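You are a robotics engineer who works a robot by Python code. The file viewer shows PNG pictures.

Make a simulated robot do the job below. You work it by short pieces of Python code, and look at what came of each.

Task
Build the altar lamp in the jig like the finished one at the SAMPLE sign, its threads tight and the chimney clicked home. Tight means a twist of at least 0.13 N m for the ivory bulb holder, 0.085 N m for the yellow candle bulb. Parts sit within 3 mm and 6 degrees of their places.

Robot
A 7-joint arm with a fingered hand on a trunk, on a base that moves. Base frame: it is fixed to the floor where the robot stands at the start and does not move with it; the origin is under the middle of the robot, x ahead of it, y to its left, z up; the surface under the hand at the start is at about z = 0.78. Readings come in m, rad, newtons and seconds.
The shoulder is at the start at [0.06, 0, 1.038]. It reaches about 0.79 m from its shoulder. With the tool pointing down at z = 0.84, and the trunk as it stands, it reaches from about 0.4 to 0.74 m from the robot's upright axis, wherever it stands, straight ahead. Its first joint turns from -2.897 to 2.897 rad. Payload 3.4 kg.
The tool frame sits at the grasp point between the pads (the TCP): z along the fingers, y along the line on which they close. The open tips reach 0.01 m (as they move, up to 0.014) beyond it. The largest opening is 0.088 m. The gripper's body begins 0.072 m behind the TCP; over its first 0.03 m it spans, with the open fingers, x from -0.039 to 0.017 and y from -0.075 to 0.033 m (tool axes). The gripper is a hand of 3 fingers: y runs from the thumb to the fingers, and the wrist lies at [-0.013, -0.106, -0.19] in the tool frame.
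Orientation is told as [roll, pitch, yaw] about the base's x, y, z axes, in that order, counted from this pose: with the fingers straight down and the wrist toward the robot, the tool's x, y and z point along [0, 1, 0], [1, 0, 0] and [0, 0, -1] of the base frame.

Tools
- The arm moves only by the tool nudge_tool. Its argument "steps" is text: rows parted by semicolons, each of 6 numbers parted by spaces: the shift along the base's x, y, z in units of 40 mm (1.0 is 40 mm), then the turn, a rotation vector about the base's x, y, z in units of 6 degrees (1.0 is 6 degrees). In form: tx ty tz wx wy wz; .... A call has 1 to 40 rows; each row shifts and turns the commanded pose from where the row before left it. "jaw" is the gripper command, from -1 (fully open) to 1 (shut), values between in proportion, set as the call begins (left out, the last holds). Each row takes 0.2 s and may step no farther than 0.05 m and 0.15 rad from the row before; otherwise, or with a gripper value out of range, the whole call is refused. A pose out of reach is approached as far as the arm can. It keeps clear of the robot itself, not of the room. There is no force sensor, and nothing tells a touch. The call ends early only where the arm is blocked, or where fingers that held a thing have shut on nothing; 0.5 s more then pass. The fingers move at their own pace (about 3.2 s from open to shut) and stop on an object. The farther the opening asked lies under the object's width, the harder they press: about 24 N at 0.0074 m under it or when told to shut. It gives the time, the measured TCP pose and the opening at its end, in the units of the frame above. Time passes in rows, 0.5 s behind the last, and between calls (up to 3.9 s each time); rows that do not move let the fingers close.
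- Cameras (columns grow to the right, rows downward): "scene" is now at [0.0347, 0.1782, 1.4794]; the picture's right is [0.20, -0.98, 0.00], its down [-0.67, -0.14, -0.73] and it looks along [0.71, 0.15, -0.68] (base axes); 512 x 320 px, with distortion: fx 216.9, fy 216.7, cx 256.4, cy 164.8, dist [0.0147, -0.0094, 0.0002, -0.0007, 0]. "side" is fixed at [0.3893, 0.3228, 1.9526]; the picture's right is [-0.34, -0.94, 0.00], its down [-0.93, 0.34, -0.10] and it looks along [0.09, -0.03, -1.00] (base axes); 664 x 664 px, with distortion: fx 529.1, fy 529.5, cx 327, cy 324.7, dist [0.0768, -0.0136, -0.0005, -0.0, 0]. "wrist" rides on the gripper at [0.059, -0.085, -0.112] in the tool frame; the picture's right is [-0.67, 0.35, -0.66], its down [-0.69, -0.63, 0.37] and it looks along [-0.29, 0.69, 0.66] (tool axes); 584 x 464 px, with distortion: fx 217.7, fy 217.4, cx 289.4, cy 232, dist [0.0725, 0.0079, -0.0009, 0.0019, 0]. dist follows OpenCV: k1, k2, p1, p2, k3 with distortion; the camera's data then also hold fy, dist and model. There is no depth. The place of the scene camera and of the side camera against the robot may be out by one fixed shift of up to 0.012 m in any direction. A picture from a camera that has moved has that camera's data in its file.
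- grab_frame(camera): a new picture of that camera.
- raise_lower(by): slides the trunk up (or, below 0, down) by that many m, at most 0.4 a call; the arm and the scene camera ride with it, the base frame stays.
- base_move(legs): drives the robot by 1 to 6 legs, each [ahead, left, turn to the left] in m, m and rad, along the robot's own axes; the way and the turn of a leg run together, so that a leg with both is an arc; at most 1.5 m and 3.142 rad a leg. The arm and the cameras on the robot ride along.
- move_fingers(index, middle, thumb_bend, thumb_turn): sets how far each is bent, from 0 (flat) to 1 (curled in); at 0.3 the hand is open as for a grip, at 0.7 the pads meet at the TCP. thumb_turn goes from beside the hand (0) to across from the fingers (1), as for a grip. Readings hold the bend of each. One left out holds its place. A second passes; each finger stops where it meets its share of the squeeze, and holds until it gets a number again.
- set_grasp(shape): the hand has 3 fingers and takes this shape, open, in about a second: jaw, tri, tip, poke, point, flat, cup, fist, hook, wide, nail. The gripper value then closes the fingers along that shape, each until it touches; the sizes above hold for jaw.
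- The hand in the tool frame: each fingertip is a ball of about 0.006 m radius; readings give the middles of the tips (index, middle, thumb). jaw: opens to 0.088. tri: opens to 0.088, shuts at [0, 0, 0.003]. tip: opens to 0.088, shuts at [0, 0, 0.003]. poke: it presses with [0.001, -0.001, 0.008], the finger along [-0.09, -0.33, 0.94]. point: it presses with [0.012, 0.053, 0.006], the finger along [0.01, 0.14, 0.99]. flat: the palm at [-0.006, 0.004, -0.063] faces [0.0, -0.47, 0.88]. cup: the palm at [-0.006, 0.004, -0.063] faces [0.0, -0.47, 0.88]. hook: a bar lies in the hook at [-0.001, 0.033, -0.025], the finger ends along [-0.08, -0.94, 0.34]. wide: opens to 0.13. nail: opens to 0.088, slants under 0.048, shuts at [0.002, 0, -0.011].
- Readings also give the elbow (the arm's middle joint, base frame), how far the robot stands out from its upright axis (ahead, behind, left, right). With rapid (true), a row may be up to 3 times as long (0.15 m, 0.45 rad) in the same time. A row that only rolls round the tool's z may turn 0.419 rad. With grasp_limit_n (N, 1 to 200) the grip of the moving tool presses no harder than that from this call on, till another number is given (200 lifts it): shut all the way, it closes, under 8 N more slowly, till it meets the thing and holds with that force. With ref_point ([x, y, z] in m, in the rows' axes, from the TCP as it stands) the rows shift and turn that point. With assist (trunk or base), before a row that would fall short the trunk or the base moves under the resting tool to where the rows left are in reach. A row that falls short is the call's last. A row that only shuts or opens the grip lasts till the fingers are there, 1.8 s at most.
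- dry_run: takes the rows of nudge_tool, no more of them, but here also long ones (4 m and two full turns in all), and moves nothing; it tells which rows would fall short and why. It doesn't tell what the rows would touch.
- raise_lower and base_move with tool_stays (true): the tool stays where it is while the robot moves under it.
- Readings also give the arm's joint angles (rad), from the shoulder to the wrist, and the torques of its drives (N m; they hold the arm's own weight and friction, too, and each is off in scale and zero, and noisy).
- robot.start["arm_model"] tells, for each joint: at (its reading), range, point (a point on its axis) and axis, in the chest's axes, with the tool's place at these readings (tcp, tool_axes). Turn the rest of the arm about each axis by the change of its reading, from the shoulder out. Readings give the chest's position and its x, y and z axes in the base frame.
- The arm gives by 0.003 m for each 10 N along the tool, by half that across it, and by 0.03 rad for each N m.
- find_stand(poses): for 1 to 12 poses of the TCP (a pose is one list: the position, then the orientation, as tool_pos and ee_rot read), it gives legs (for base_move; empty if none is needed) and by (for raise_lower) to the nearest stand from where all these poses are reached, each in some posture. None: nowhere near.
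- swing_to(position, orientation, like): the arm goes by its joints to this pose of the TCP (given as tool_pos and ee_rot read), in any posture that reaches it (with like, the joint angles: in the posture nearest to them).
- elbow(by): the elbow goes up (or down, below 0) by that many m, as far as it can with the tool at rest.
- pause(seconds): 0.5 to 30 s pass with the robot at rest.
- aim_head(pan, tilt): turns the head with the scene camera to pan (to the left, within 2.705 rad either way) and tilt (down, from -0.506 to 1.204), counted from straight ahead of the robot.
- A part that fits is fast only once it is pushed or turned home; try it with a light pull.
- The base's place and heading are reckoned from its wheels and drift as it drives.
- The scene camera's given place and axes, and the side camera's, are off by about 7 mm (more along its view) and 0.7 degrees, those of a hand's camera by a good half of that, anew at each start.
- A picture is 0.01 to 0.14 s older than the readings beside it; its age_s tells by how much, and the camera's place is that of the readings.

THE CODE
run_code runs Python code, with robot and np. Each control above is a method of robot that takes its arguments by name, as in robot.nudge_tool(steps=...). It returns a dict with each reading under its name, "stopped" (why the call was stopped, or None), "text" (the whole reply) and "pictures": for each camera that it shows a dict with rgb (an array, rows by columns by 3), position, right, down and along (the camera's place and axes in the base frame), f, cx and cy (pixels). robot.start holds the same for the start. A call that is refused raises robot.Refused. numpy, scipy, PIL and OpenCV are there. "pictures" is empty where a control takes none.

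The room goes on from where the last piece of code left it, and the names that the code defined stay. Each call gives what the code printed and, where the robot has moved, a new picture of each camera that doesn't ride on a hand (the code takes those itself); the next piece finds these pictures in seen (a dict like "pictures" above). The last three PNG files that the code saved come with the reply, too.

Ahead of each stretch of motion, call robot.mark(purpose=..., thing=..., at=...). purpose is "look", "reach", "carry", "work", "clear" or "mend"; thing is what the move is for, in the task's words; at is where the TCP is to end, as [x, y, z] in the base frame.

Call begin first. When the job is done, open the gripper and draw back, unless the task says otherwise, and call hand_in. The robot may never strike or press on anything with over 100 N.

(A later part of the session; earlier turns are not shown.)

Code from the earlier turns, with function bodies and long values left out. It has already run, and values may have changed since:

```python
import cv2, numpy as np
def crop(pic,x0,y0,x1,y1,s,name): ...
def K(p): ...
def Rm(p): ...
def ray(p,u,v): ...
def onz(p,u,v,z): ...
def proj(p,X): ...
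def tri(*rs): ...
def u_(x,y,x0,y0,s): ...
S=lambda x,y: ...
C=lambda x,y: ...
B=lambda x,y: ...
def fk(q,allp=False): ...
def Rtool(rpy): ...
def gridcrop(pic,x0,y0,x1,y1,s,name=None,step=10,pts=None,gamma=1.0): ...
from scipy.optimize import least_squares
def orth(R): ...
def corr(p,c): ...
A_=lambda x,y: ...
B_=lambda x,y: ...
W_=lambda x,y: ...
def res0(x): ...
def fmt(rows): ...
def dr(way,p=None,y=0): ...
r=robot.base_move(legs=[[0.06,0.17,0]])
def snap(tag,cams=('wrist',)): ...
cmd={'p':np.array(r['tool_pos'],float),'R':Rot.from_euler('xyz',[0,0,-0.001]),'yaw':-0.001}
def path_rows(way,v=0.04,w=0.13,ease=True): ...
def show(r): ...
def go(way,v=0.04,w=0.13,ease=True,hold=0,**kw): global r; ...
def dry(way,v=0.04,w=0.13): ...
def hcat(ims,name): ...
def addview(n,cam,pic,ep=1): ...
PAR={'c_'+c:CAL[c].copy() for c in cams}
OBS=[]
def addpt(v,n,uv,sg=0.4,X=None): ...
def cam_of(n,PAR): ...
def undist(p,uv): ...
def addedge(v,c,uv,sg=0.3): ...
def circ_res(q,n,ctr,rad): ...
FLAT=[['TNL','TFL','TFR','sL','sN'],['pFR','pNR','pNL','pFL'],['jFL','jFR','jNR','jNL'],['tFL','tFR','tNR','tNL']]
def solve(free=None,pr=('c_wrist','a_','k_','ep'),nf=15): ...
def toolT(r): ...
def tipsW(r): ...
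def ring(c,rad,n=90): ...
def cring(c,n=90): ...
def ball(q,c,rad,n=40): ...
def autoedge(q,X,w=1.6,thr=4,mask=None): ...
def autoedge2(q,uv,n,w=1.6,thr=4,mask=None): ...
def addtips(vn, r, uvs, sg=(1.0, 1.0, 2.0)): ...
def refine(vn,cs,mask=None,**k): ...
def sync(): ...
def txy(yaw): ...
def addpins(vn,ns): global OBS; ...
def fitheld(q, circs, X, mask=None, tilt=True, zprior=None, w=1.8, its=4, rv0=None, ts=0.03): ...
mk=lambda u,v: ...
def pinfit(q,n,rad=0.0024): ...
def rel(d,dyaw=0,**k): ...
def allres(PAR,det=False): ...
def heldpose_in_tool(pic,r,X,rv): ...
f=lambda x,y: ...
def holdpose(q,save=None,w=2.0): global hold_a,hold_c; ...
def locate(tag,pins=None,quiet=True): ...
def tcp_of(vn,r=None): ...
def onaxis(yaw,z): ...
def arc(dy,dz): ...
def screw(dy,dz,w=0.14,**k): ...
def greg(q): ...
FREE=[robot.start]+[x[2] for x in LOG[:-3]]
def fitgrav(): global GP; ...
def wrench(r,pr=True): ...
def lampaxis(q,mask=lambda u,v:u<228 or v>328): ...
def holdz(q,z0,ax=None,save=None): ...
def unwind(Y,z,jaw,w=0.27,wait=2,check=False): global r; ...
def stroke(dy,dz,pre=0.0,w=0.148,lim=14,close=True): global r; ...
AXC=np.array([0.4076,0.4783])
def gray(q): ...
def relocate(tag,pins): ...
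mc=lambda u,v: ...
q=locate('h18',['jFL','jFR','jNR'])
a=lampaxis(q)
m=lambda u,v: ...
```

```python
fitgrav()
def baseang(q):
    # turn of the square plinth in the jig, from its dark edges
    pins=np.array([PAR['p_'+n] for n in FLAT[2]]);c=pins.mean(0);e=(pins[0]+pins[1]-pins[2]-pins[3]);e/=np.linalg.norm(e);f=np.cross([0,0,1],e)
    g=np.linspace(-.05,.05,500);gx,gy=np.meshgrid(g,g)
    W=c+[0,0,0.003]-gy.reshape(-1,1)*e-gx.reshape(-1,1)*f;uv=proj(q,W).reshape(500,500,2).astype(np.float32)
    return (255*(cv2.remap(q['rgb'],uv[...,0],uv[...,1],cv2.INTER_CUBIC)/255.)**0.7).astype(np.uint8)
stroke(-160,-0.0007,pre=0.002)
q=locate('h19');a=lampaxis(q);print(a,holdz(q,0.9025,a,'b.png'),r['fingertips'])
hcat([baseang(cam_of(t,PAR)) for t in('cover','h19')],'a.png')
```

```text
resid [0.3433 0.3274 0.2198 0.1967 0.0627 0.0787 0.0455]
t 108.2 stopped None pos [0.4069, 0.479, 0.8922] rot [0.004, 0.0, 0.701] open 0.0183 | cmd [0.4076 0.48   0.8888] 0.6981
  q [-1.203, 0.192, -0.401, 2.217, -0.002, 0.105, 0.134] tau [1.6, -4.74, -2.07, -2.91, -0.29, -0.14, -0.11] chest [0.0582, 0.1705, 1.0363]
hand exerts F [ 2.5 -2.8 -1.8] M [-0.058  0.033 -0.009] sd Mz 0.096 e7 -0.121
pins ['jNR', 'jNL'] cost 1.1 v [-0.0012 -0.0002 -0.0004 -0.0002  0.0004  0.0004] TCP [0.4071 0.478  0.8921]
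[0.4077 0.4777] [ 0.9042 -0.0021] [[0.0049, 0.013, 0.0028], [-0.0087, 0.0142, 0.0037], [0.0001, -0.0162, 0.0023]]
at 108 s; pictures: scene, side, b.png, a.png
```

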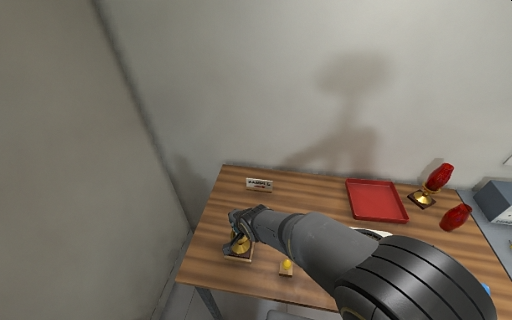

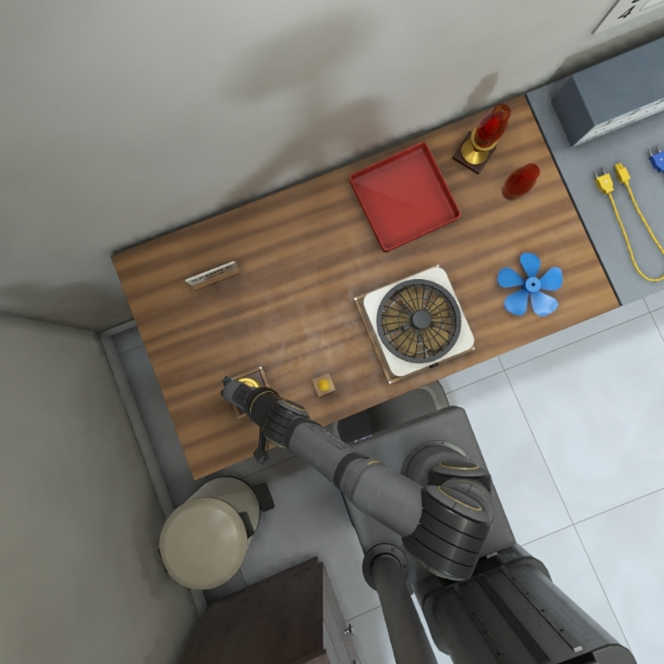

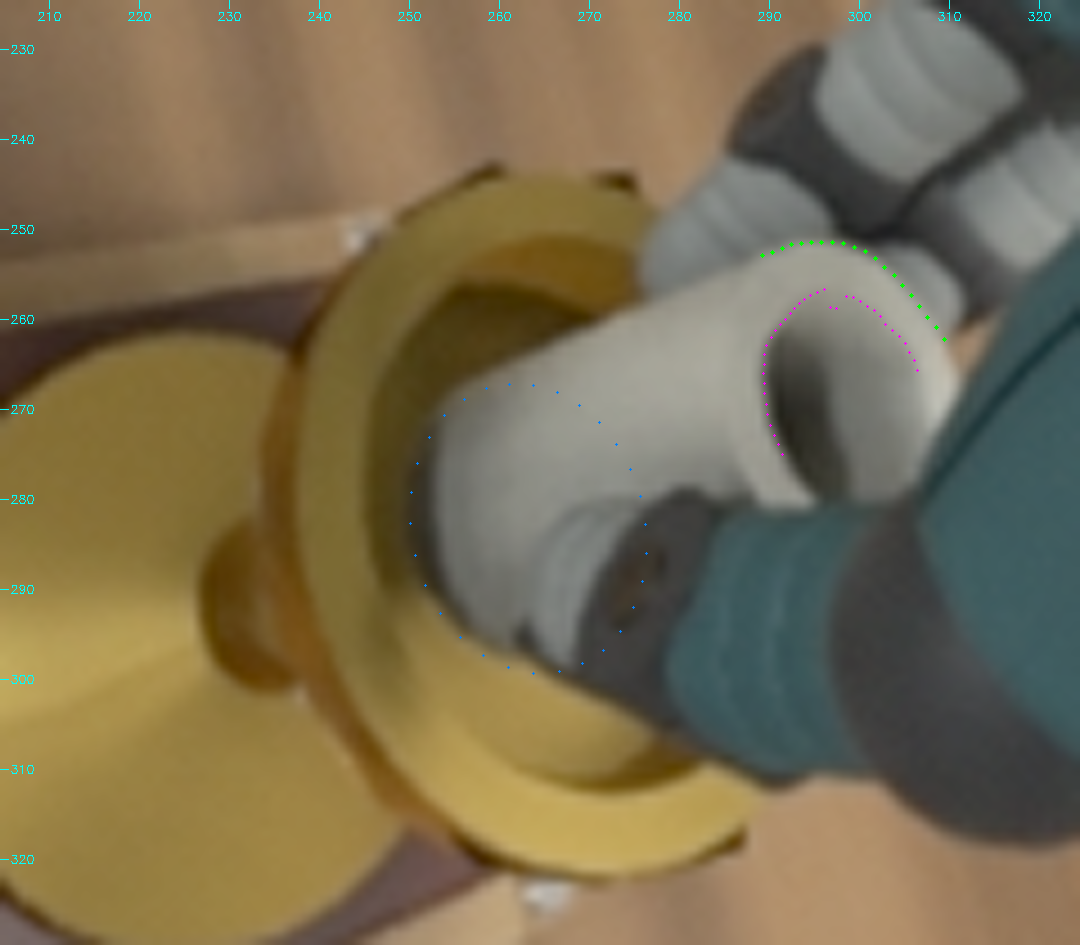

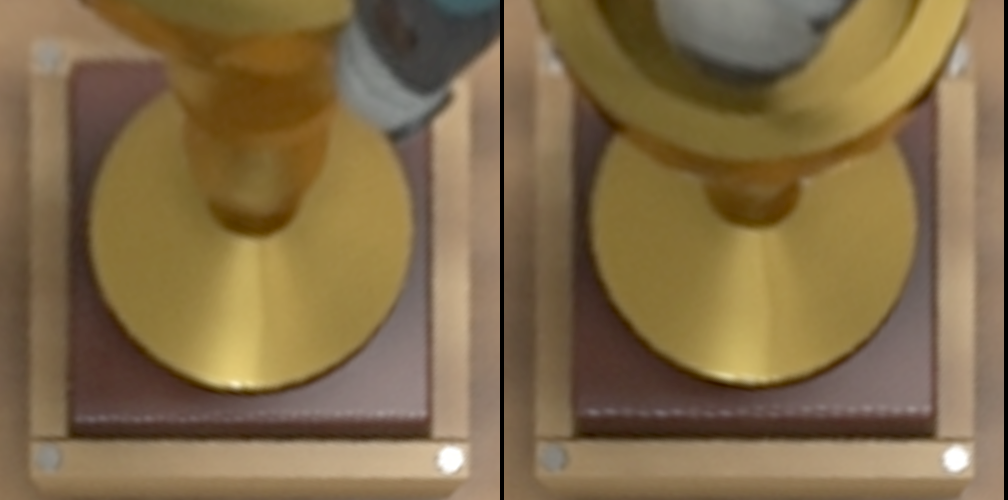

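```python
OFF=np.array([0.0007,0.0011])
stroke(-80,-0.0004,pre=0.0022,close=False)
def state(tag,z0,save='b.png'):
    v=snap(tag);addview(tag,'wrist',v['wrist']);q=cam_of(tag,PAR)
    cu=proj(q,ring(np.r_[0.4074,0.4775,0.870],0.034,40)).astype(np.float32)
    pins=[n for n in FLAT[2] if cv2.pointPolygonTest(cu,tuple(map(float,proj(q,PAR['p_'+n])[0])),False)<0]
    q=relocate(tag,pins);a=lampaxis(q)
    print(pins,'TCP',tcp_of(tag)[0],'foot',a,'cup',fitheld(q,[(0,.0228),(0,.0286)],np.r_[.4074,.477,.872],lambda u,v:(u<272 and v<258) or u<247 or(v>304 and 262<u<280),tilt=False,w=2.5)[0][:3])
    if z0: print('holder',holdz(q,z0,a,save),r['fingertips'])
    return q
q=state('h20',0.9025)
hcat([baseang(cam_of(t,PAR)) for t in('h13','h20')],'a.png')
```

```text
t 111.1 stopped None pos [0.4102, 0.4793, 0.8919] rot [0.007, 0.004, -0.693] open 0.0188 | cmd [0.4089 0.4781 0.8862] -0.6981
  q [-1.831, 0.737, -0.976, 1.763, -0.061, 0.976, 1.709] tau [0.6, -5.86, -1.74, -0.16, 0.33, 1.38, -0.09] chest [0.0598, 0.1707, 1.037]
hand exerts F [-4.5 -3.4 -4.6] M [-0.023  0.097 -0.224] sd Mz 0.079 e7 -0.098
['jFL', 'jNR', 'jNL'] TCP [0.409  0.4777 0.8909] foot [0.407  0.4772] cup [0.4075 0.4763 0.8714]
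holder [ 0.9048 -0.0011] [[0.0049, 0.013, 0.0028], [-0.0092, 0.0153, 0.0027], [-0.0016, -0.0156, 0.0021]]
at 111 s; pictures: scene, side, b.png, a.png
```

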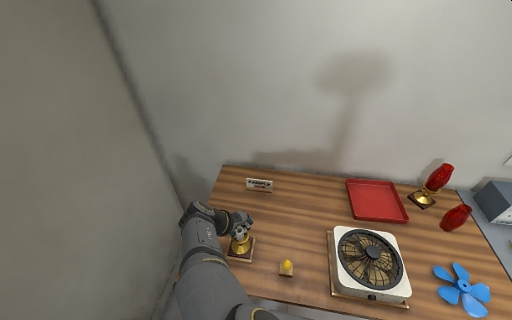

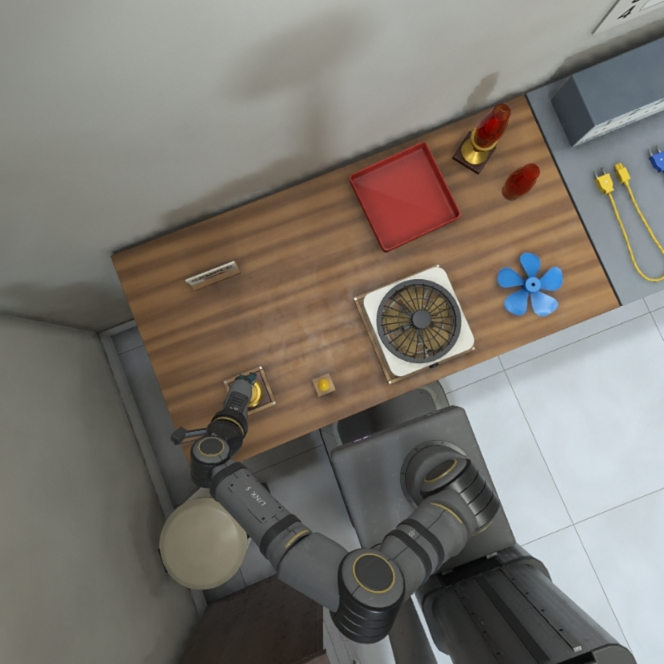

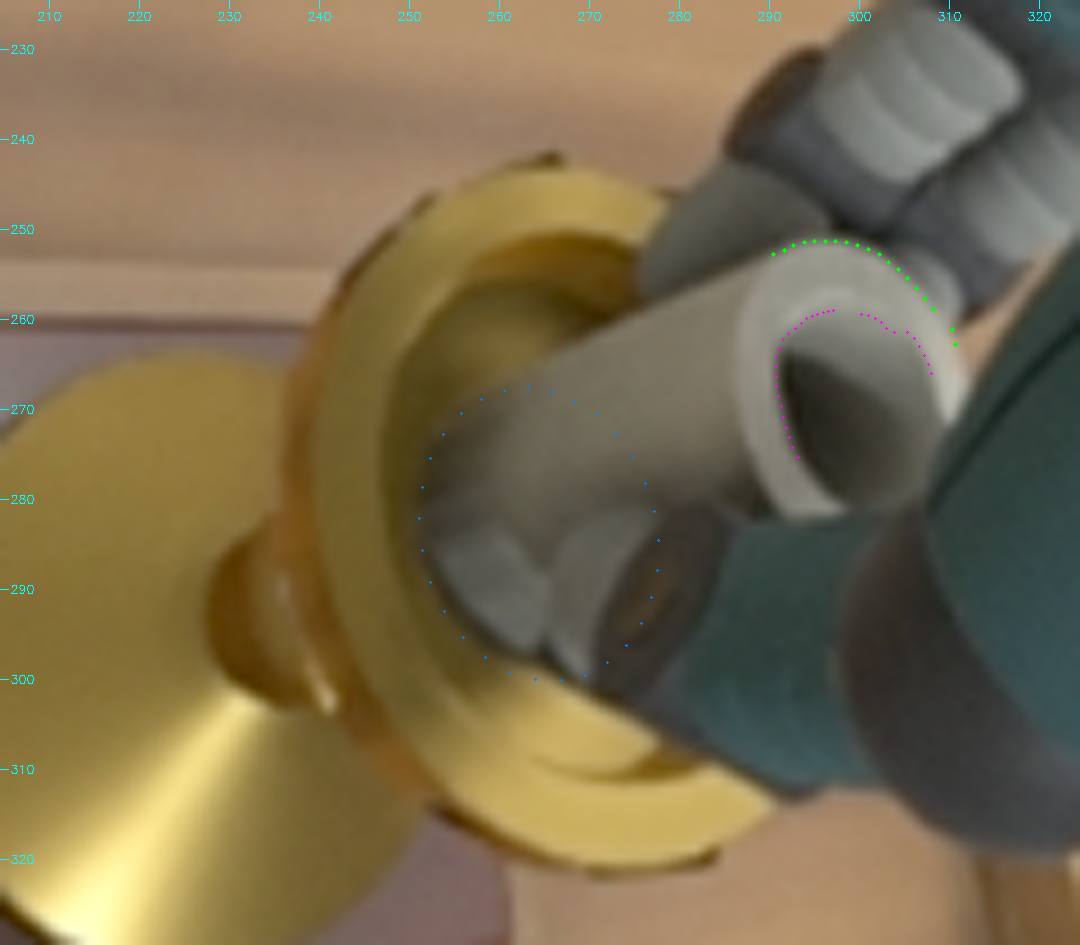

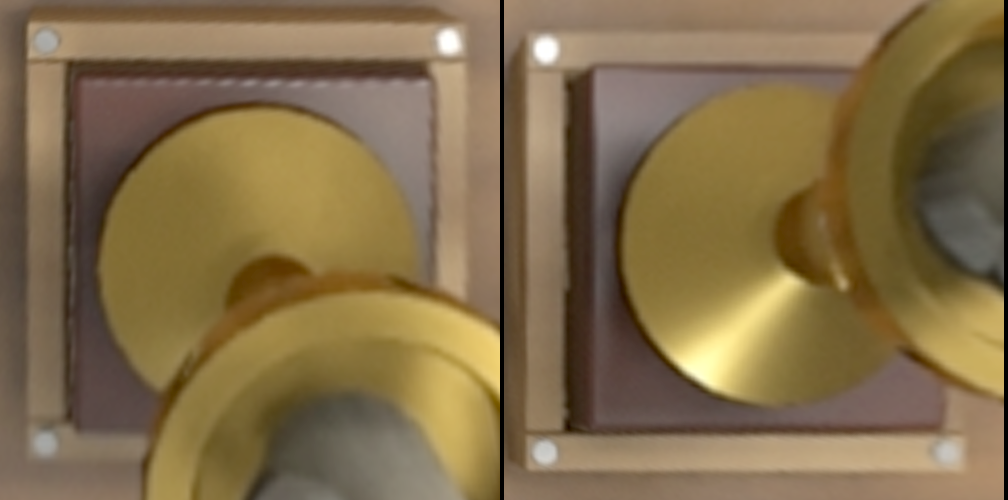

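```python
OFF=np.array([0.0017,0.0009])
stroke(-40,0,pre=-0.0005,close=False,w=0.1)
q=state('h21',0.9025)
print(robot.dry_run(steps='0 0 0 0 0 0').keys())
hcat([baseang(cam_of(t,PAR)) for t in('h20','h21')],'a.png')
```

```text
t 113.3 stopped None pos [0.4101, 0.4747, 0.8906] rot [0.004, 0.0, -1.396] open 0.0131 | cmd [0.4094 0.4777 0.8867] -1.3963
  q [-1.595, 0.958, -0.942, 1.382, 0.199, 1.492, 2.107] tau [-1.33, -8.54, -2.13, -2.42, 0.53, 0.41, -0.16] chest [0.0587, 0.1702, 1.0376]
hand exerts F [-3.3  1.6 -3.4] M [ 0.013  0.05  -0.   ] sd Mz 0.077 e7 -0.172
['jFL', 'jFR', 'jNL'] TCP [0.4101 0.4749 0.8901] foot [0.4056 0.4773] cup [0.4114 0.4864 0.8875]
holder [ 0.9004 -0.0002] [[0.0052, 0.0056, 0.0015], [-0.0107, 0.0118, 0.0024], [0.0082, -0.0039, -0.0014]]
dict_keys(['stopped', 'text', 'every row is in reach', 'fingertips at the last pose, as now bent (base frame)', 'pictures'])
at 113 s; pictures: scene, side, b.png, a.png
```

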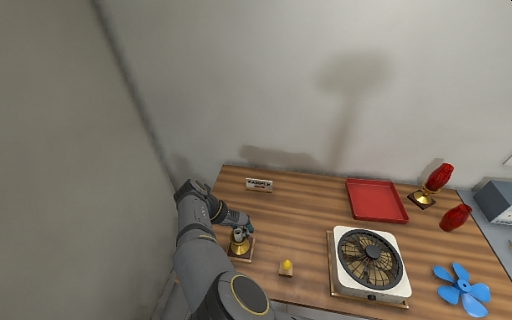

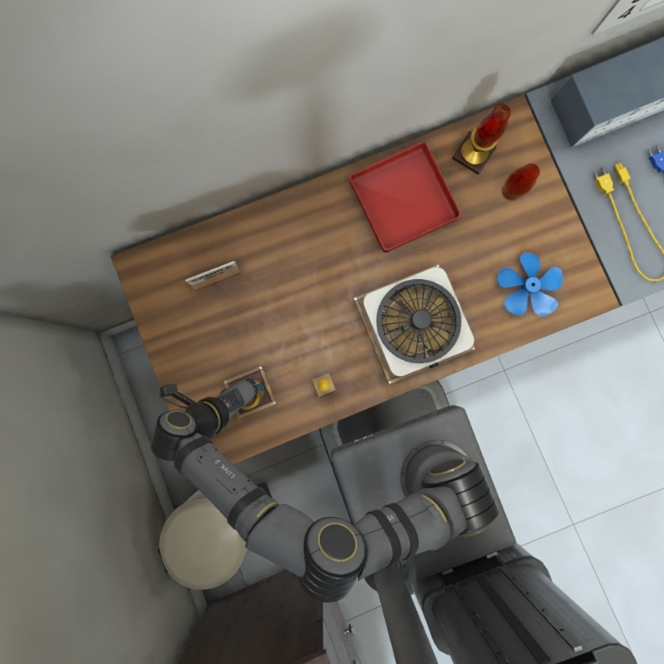

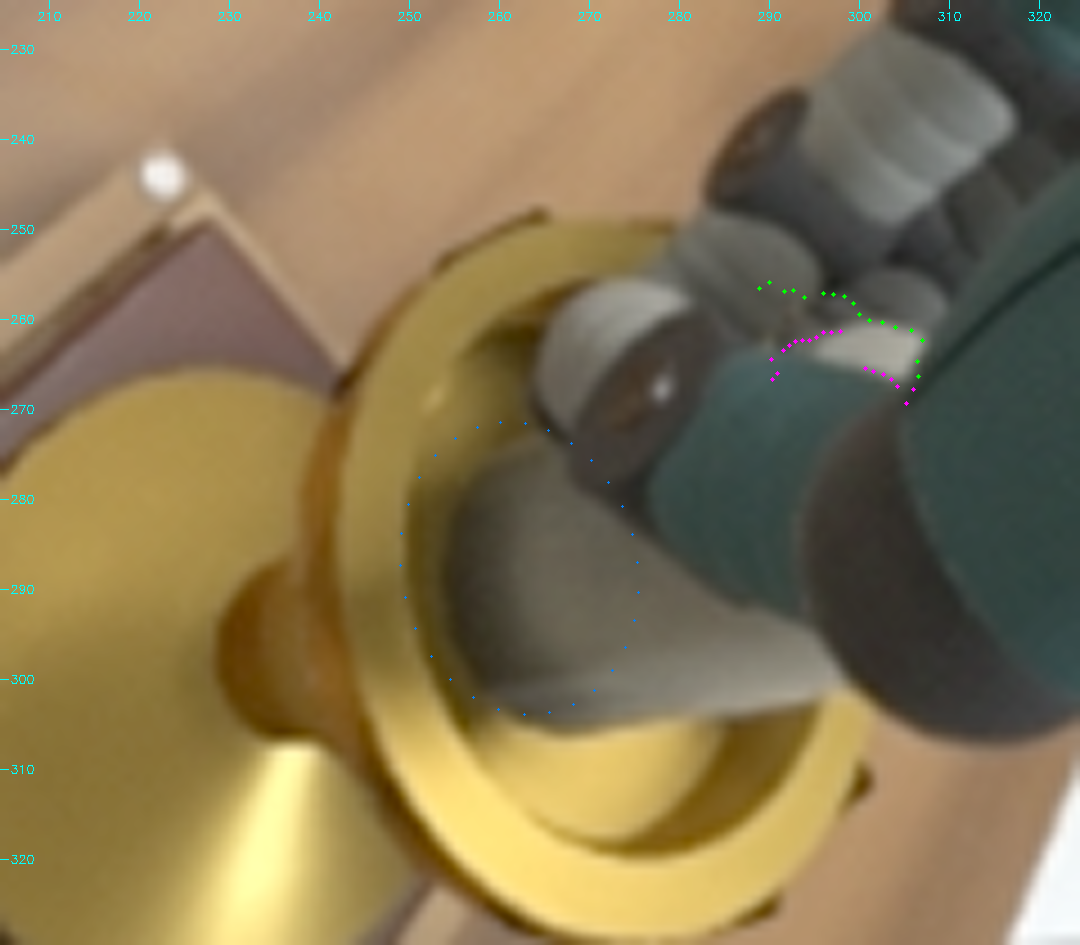

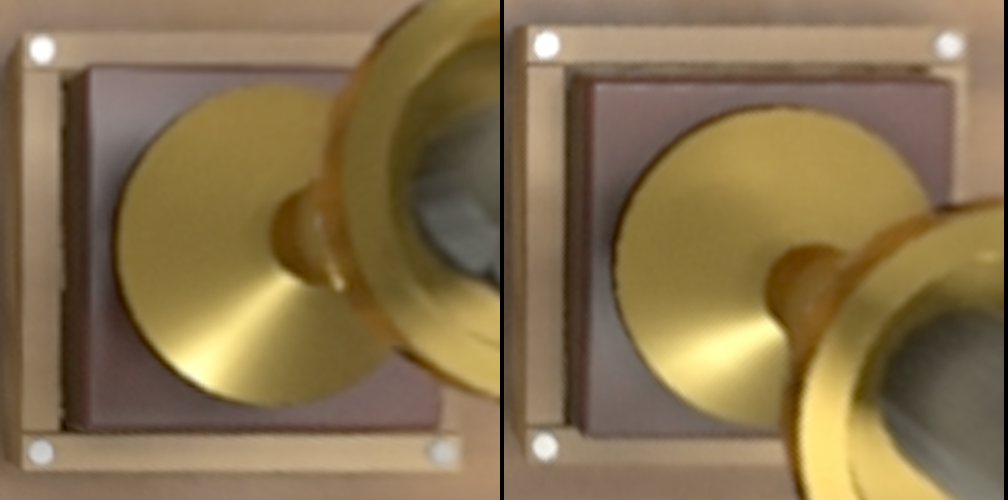

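```python
robot.mark(purpose='mend',thing='grip on the ivory bulb holder after the thumb slid off',at=[0.4075,0.4775,0.889])
OFF=np.array([0.0003,0.001])
go([onaxis(-80,0.888)],jaw=0.15,hold=2)
FREE.append(r);wrench(r)
q=state('h22',0.902)
hcat([baseang(cam_of(t,PAR)) for t in('h21','h22')],'a.png')
```

```text
t 114.6 stopped None pos [0.4063, 0.4751, 0.8901] rot [0.001, -0.002, -1.389] open 0.042 | cmd [0.4081 0.4774 0.888 ] -1.3963
  q [-1.606, 0.955, -0.942, 1.391, 0.197, 1.494, 2.105] tau [-0.14, -10.27, -4.13, -2.39, -0.45, 0.22, -0.06] chest [0.0584, 0.1706, 1.0376]
hand exerts F [-0.4 -0.4  0.5] M [0.115 0.04  0.07 ] sd Mz 0.077 e7 -0.083
['jFL', 'jFR', 'jNL'] TCP [0.4058 0.4758 0.8894] foot [0.4067 0.478 ] cup [0.4068 0.4774 0.8723]
holder [ 0.9022 -0.0003] [[0.0047, 0.0237, 0.0025], [-0.0105, 0.0251, 0.0031], [-0.0022, -0.0324, 0.0012]]
at 115 s; pictures: scene, side, b.png, a.png
```

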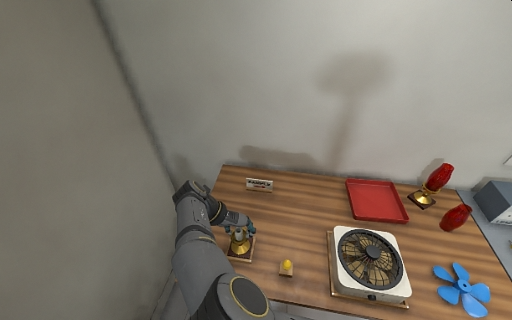

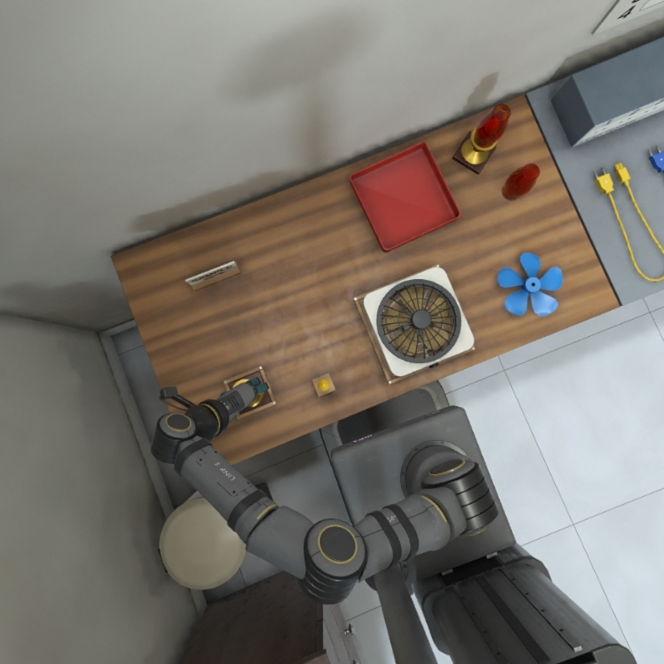

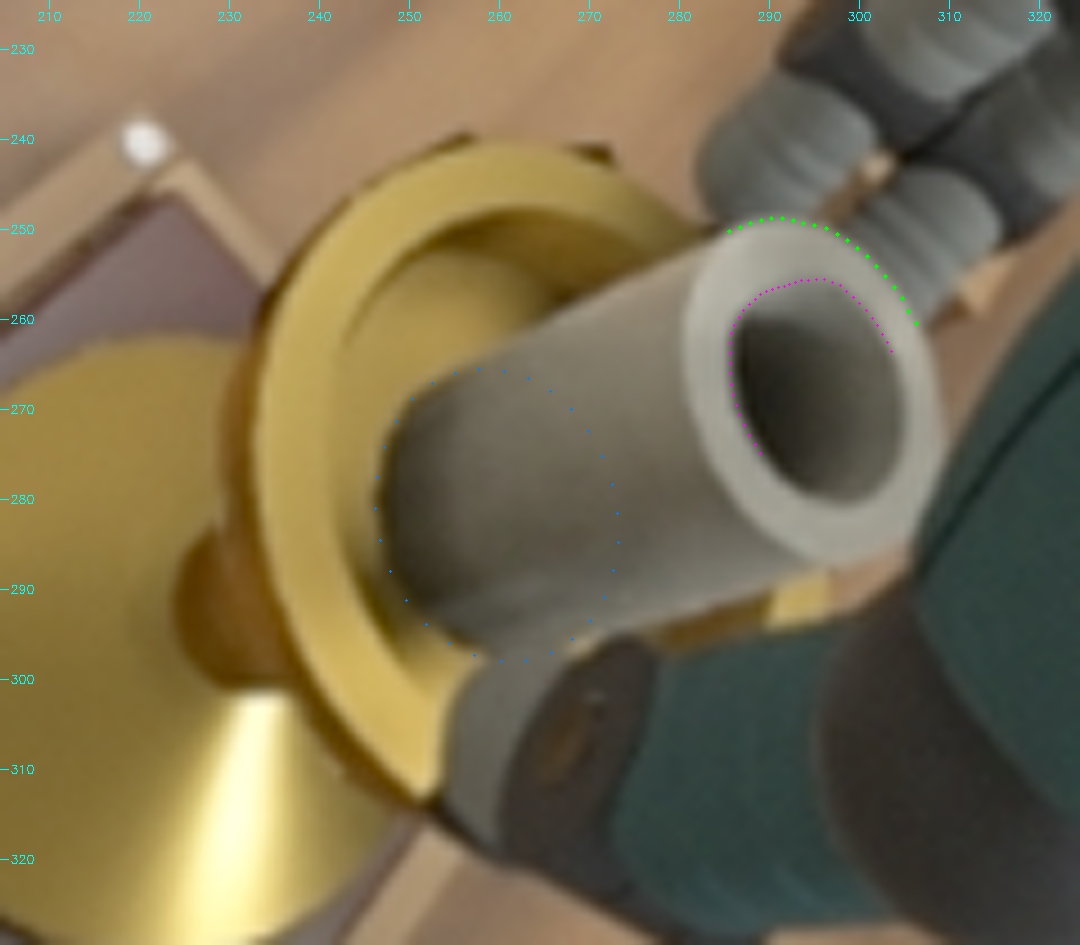

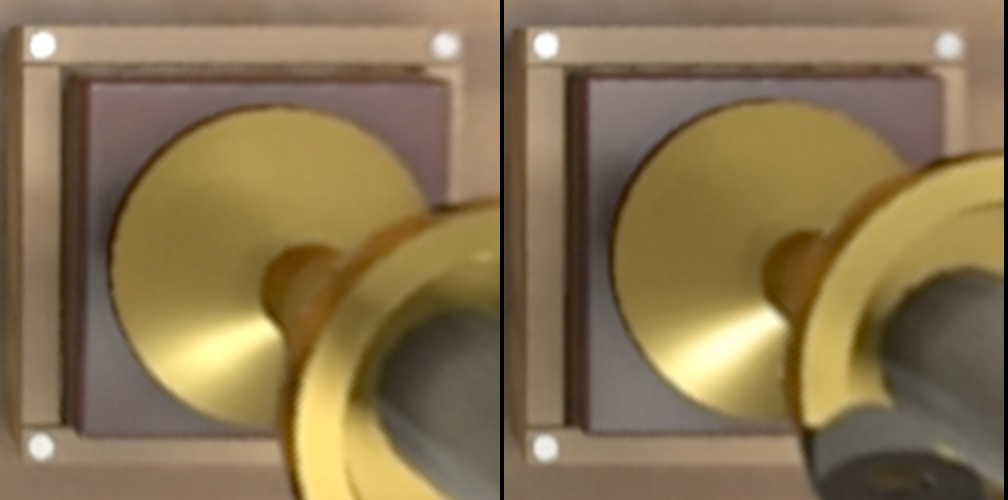

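```python
robot.mark(purpose='work',thing='tighten the ivory bulb holder',at=[0.4075,0.4775,0.888])
rel([0.0006,0.0010,0],jaw=1,grasp_limit_n=21,hold=3);wrench(r)
q=state('h23',0.902,'a.png')
def twist(dy,dz=0,off=(0.001,0.001),w=0.06,**k):
    global AXC,OFF
    OFF=np.array(off);ex,ey=txy(np.degrees(cmd['yaw']));AXC=cmd['p'][:2]-OFF[0]*ex-OFF[1]*ey
    go(arc(dy,dz),w=w,**k);return wrench(r)
twist(-8,-0.0025)
q=state('h24',0.902)
```

```text
t 116.0 stopped None pos [0.4067, 0.4781, 0.8909] rot [0.001, -0.003, -1.389] open 0.0174 | cmd [0.4087 0.4784 0.888 ] -1.3963
  q [-1.6, 0.958, -0.941, 1.377, 0.199, 1.501, 2.107] tau [-0.32, -9.56, -3.94, -3.31, -0.29, 0.26, -0.01] chest [0.0586, 0.1706, 1.0376]
hand exerts F [-0.7  1.4  0.8] M [-0.026  0.042 -0.032] sd Mz 0.077 e7 -0.029
['jFL', 'jFR', 'jNL'] TCP [0.4067 0.4773 0.8899] foot [0.4067 0.4781] cup [0.4068 0.477  0.8717]
holder [ 0.9021 -0.0002] [[0.0065, 0.0133, 0.0019], [-0.0091, 0.013, 0.0031], [0.002, -0.0157, 0.0017]]
t 117.2 stopped None pos [0.4073, 0.4769, 0.8892] rot [0.004, -0.001, -1.523] open 0.015 | cmd [0.4085 0.4782 0.8855] -1.5359
  q [-1.552, 0.991, -0.935, 1.312, 0.25, 1.583, 2.196] tau [0.35, -8.67, -2.68, -2.0, 0.1, 0.57, -0.06] chest [0.0587, 0.1706, 1.0376]
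hand exerts F [-1.9 -0.2 -3. ] M [ 0.006  0.099 -0.089] sd Mz 0.076 e7 -0.076
['jFL', 'jFR', 'jNL'] TCP [0.4071 0.4773 0.8898] foot [0.4068 0.478 ] cup [0.4068 0.4769 0.8718]
holder [ 0.9024 -0.0001] [[0.0065, 0.0133, 0.0019], [-0.0099, 0.0133, 0.0024], [-0.0007, -0.0159, 0.0018]]
at 117 s; pictures: scene, side, a.png, b.png
```

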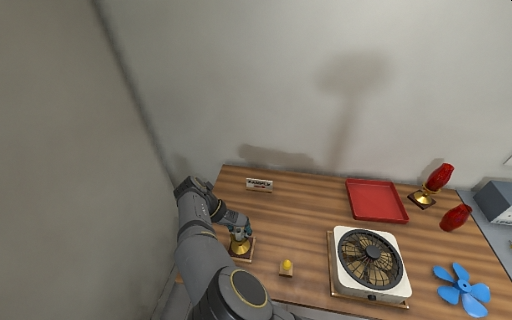

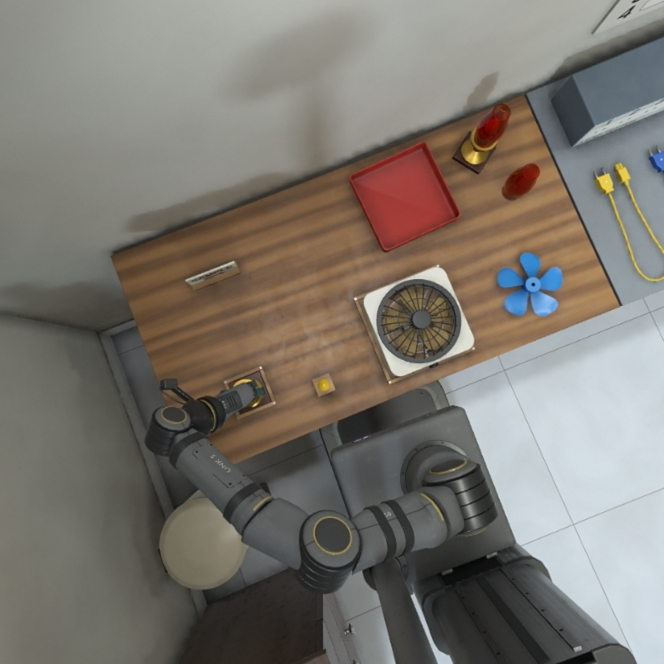

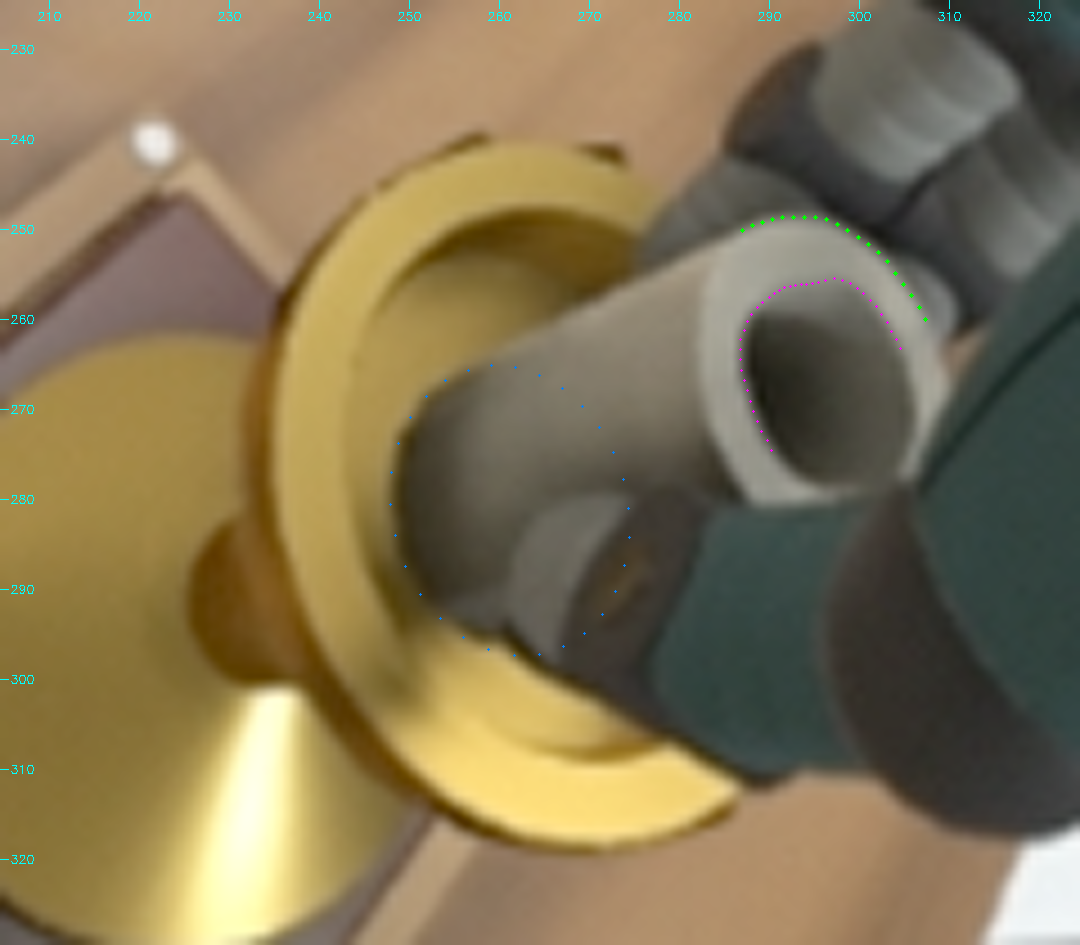

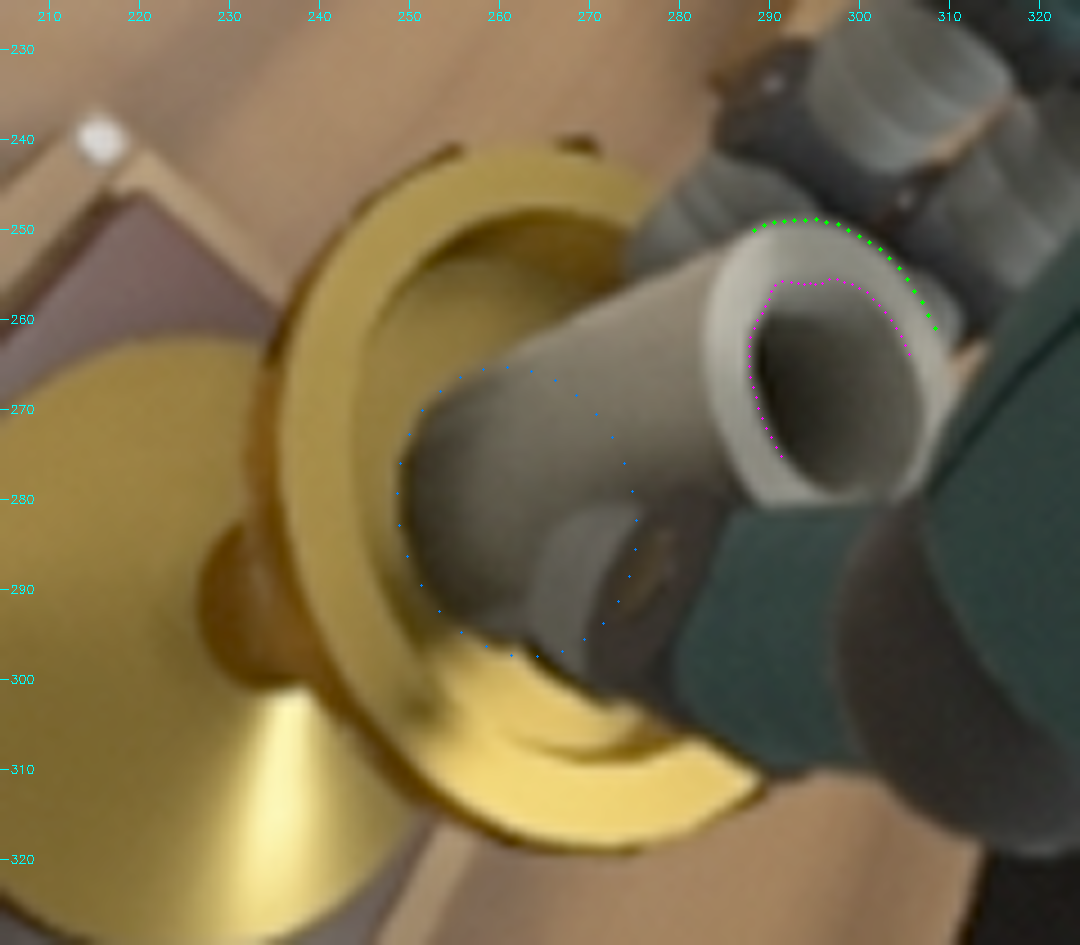

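```python
twist(-10,-0.001,off=(0.0015,0.001))
q=state('h25',0.902)
```

```text
t 118.4 stopped None pos [0.4082, 0.4769, 0.8888] rot [0.003, -0.004, -1.697] open 0.0152 | cmd [0.4084 0.478  0.8845] -1.7104
  q [-1.482, 1.033, -0.929, 1.225, 0.319, 1.689, 2.316] tau [0.37, -8.46, -1.94, -1.55, 0.33, 0.34, 0.05] chest [0.0585, 0.1704, 1.0376]
hand exerts F [-1.6  0.1 -5.6] M [ 0.006  0.05  -0.197] sd Mz 0.075 e7 0.037
['jFL', 'jFR', 'jNL'] TCP [0.4085 0.4768 0.8893] foot [0.4069 0.4781] cup [0.4071 0.4769 0.8717]
holder [0.9022 0.0003] [[0.007, 0.0111, 0.0032], [-0.0099, 0.0133, 0.0024], [-0.0035, -0.0159, 0.0014]]
at 118 s; pictures: scene, side, b.png
```

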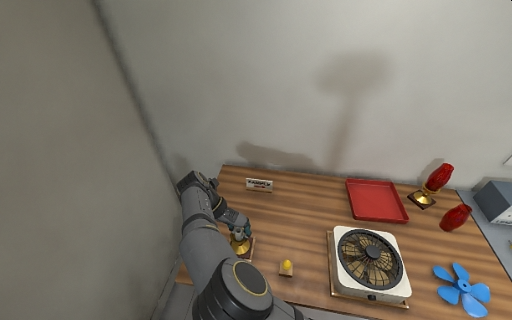

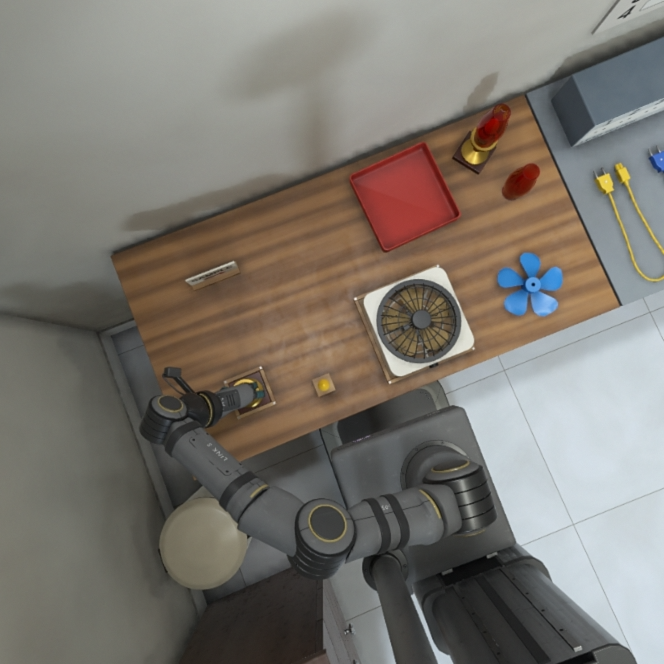

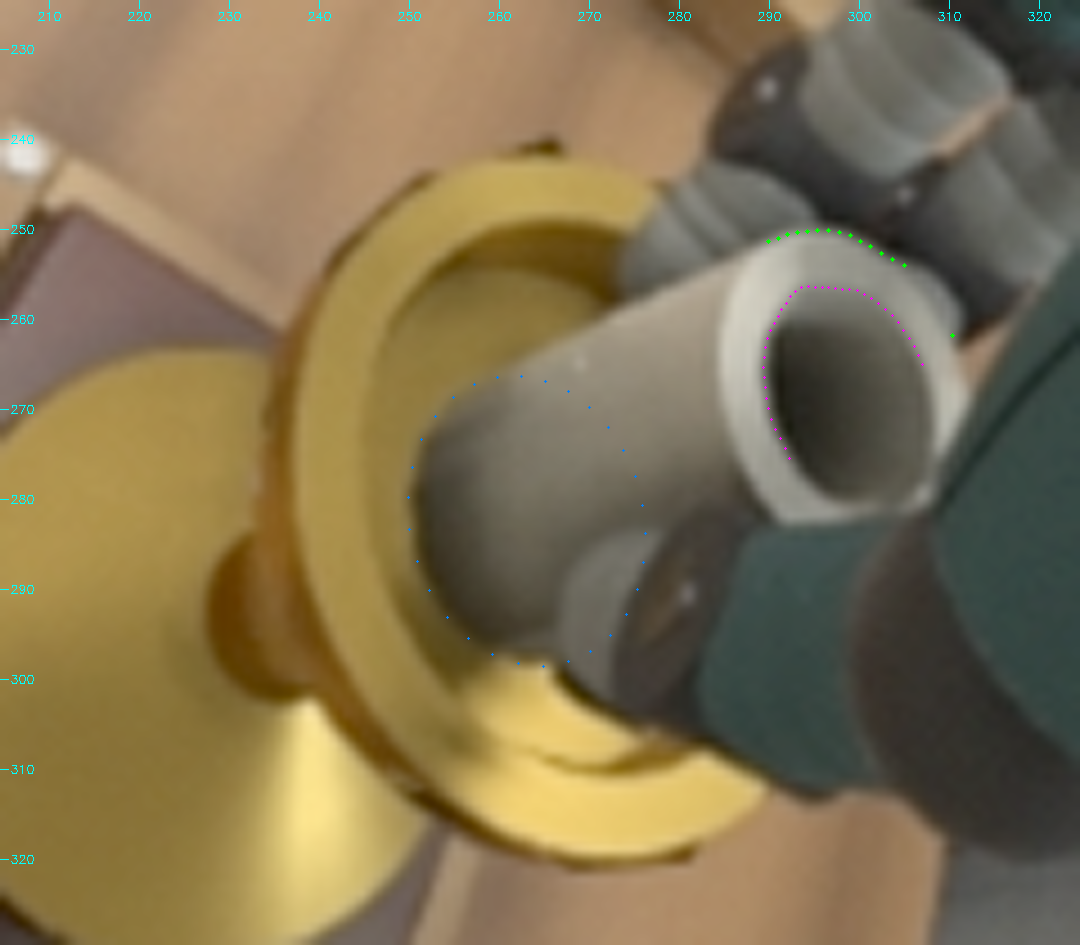

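```python
twist(-8,-0.0003,off=(0.0015,0.001))
q=state('h26',0.902)
```

```text
t 119.6 stopped None pos [0.409, 0.4756, 0.8892] rot [0.004, 0.002, -1.835] open 0.0145 | cmd [0.4082 0.4778 0.8842] -1.85
  q [-1.433, 1.052, -0.922, 1.175, 0.379, 1.754, 2.416] tau [-0.96, -8.92, -1.8, -0.95, 0.77, 0.6, 0.1] chest [0.0587, 0.1703, 1.0376]
hand exerts F [-3.8  0.2 -6.1] M [ 0.115  0.032 -0.34 ] sd Mz 0.073 e7 0.083
['jFL', 'jFR', 'jNL'] TCP [0.4088 0.4762 0.8893] foot [0.4069 0.4781] cup [0.407  0.4769 0.8718]
holder [0.9025 0.0002] [[0.0054, 0.0117, 0.0026], [-0.009, 0.013, 0.0034], [-0.0026, -0.0167, 0.0021]]
at 120 s; pictures: scene, side, b.png
```

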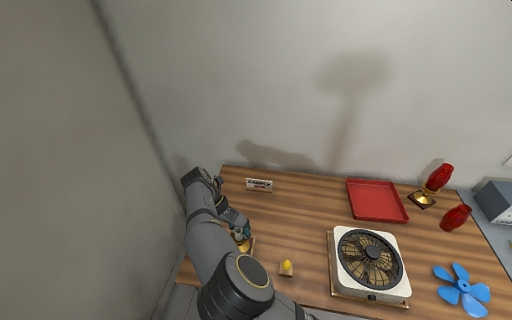

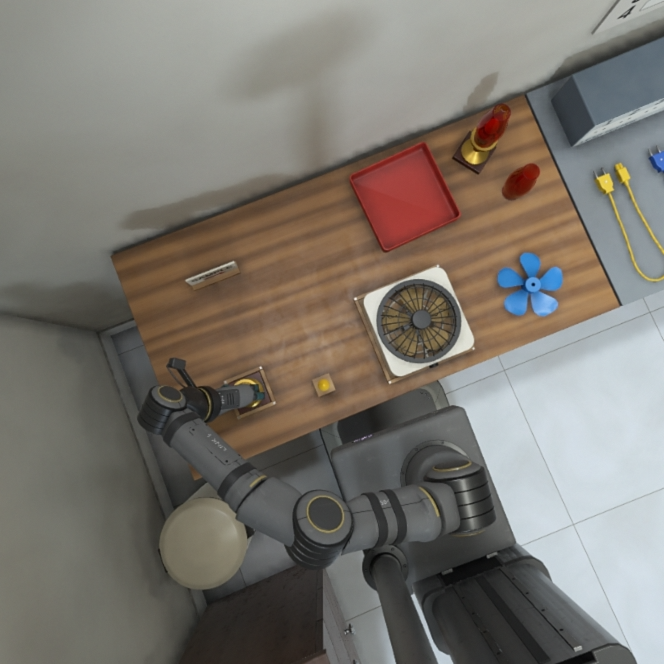

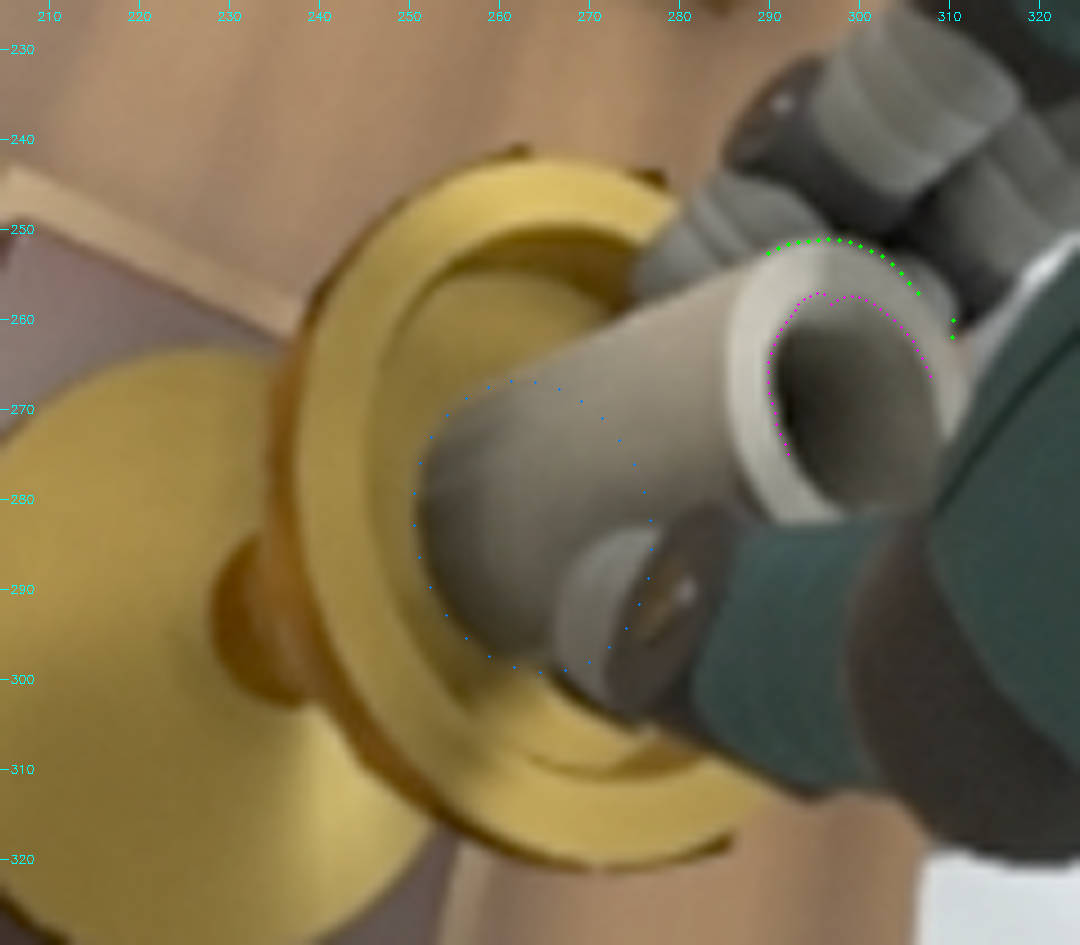

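```python
ims=[]
BV=['h5','h18','h17','h22','h20']
for t in BV:
    q=cam_of(t,PAR);u,v_=proj(q,PAR['p_bulb']-[0,0,0.012])[0];print(t,u,v_,q['position'])
    h=55 if t=='h5' else 40
    ims.append(gridcrop(q,u-h,v_-h,u+h,v_+h,440//(2*h)+1,gamma=0.75))
hcat(ims[:3],'a.png');hcat(ims[3:],'b.png')
```

```text
h5 84.8083813499452 152.84888126927845 [0.4895 0.4133 1.0227]
h18 180.91185802328084 142.4447726787058 [0.5092 0.4512 1.0029]
h17 267.81415304405925 181.06866602804203 [0.5014 0.5226 1.0036]
h22 318.0886695202783 238.26068820550663 [0.448  0.5724 1.0003]
h20 342.6612037389303 318.1199128581062 [0.3795 0.5781 1.0026]
at 120 s; pictures: a.png, b.png
```

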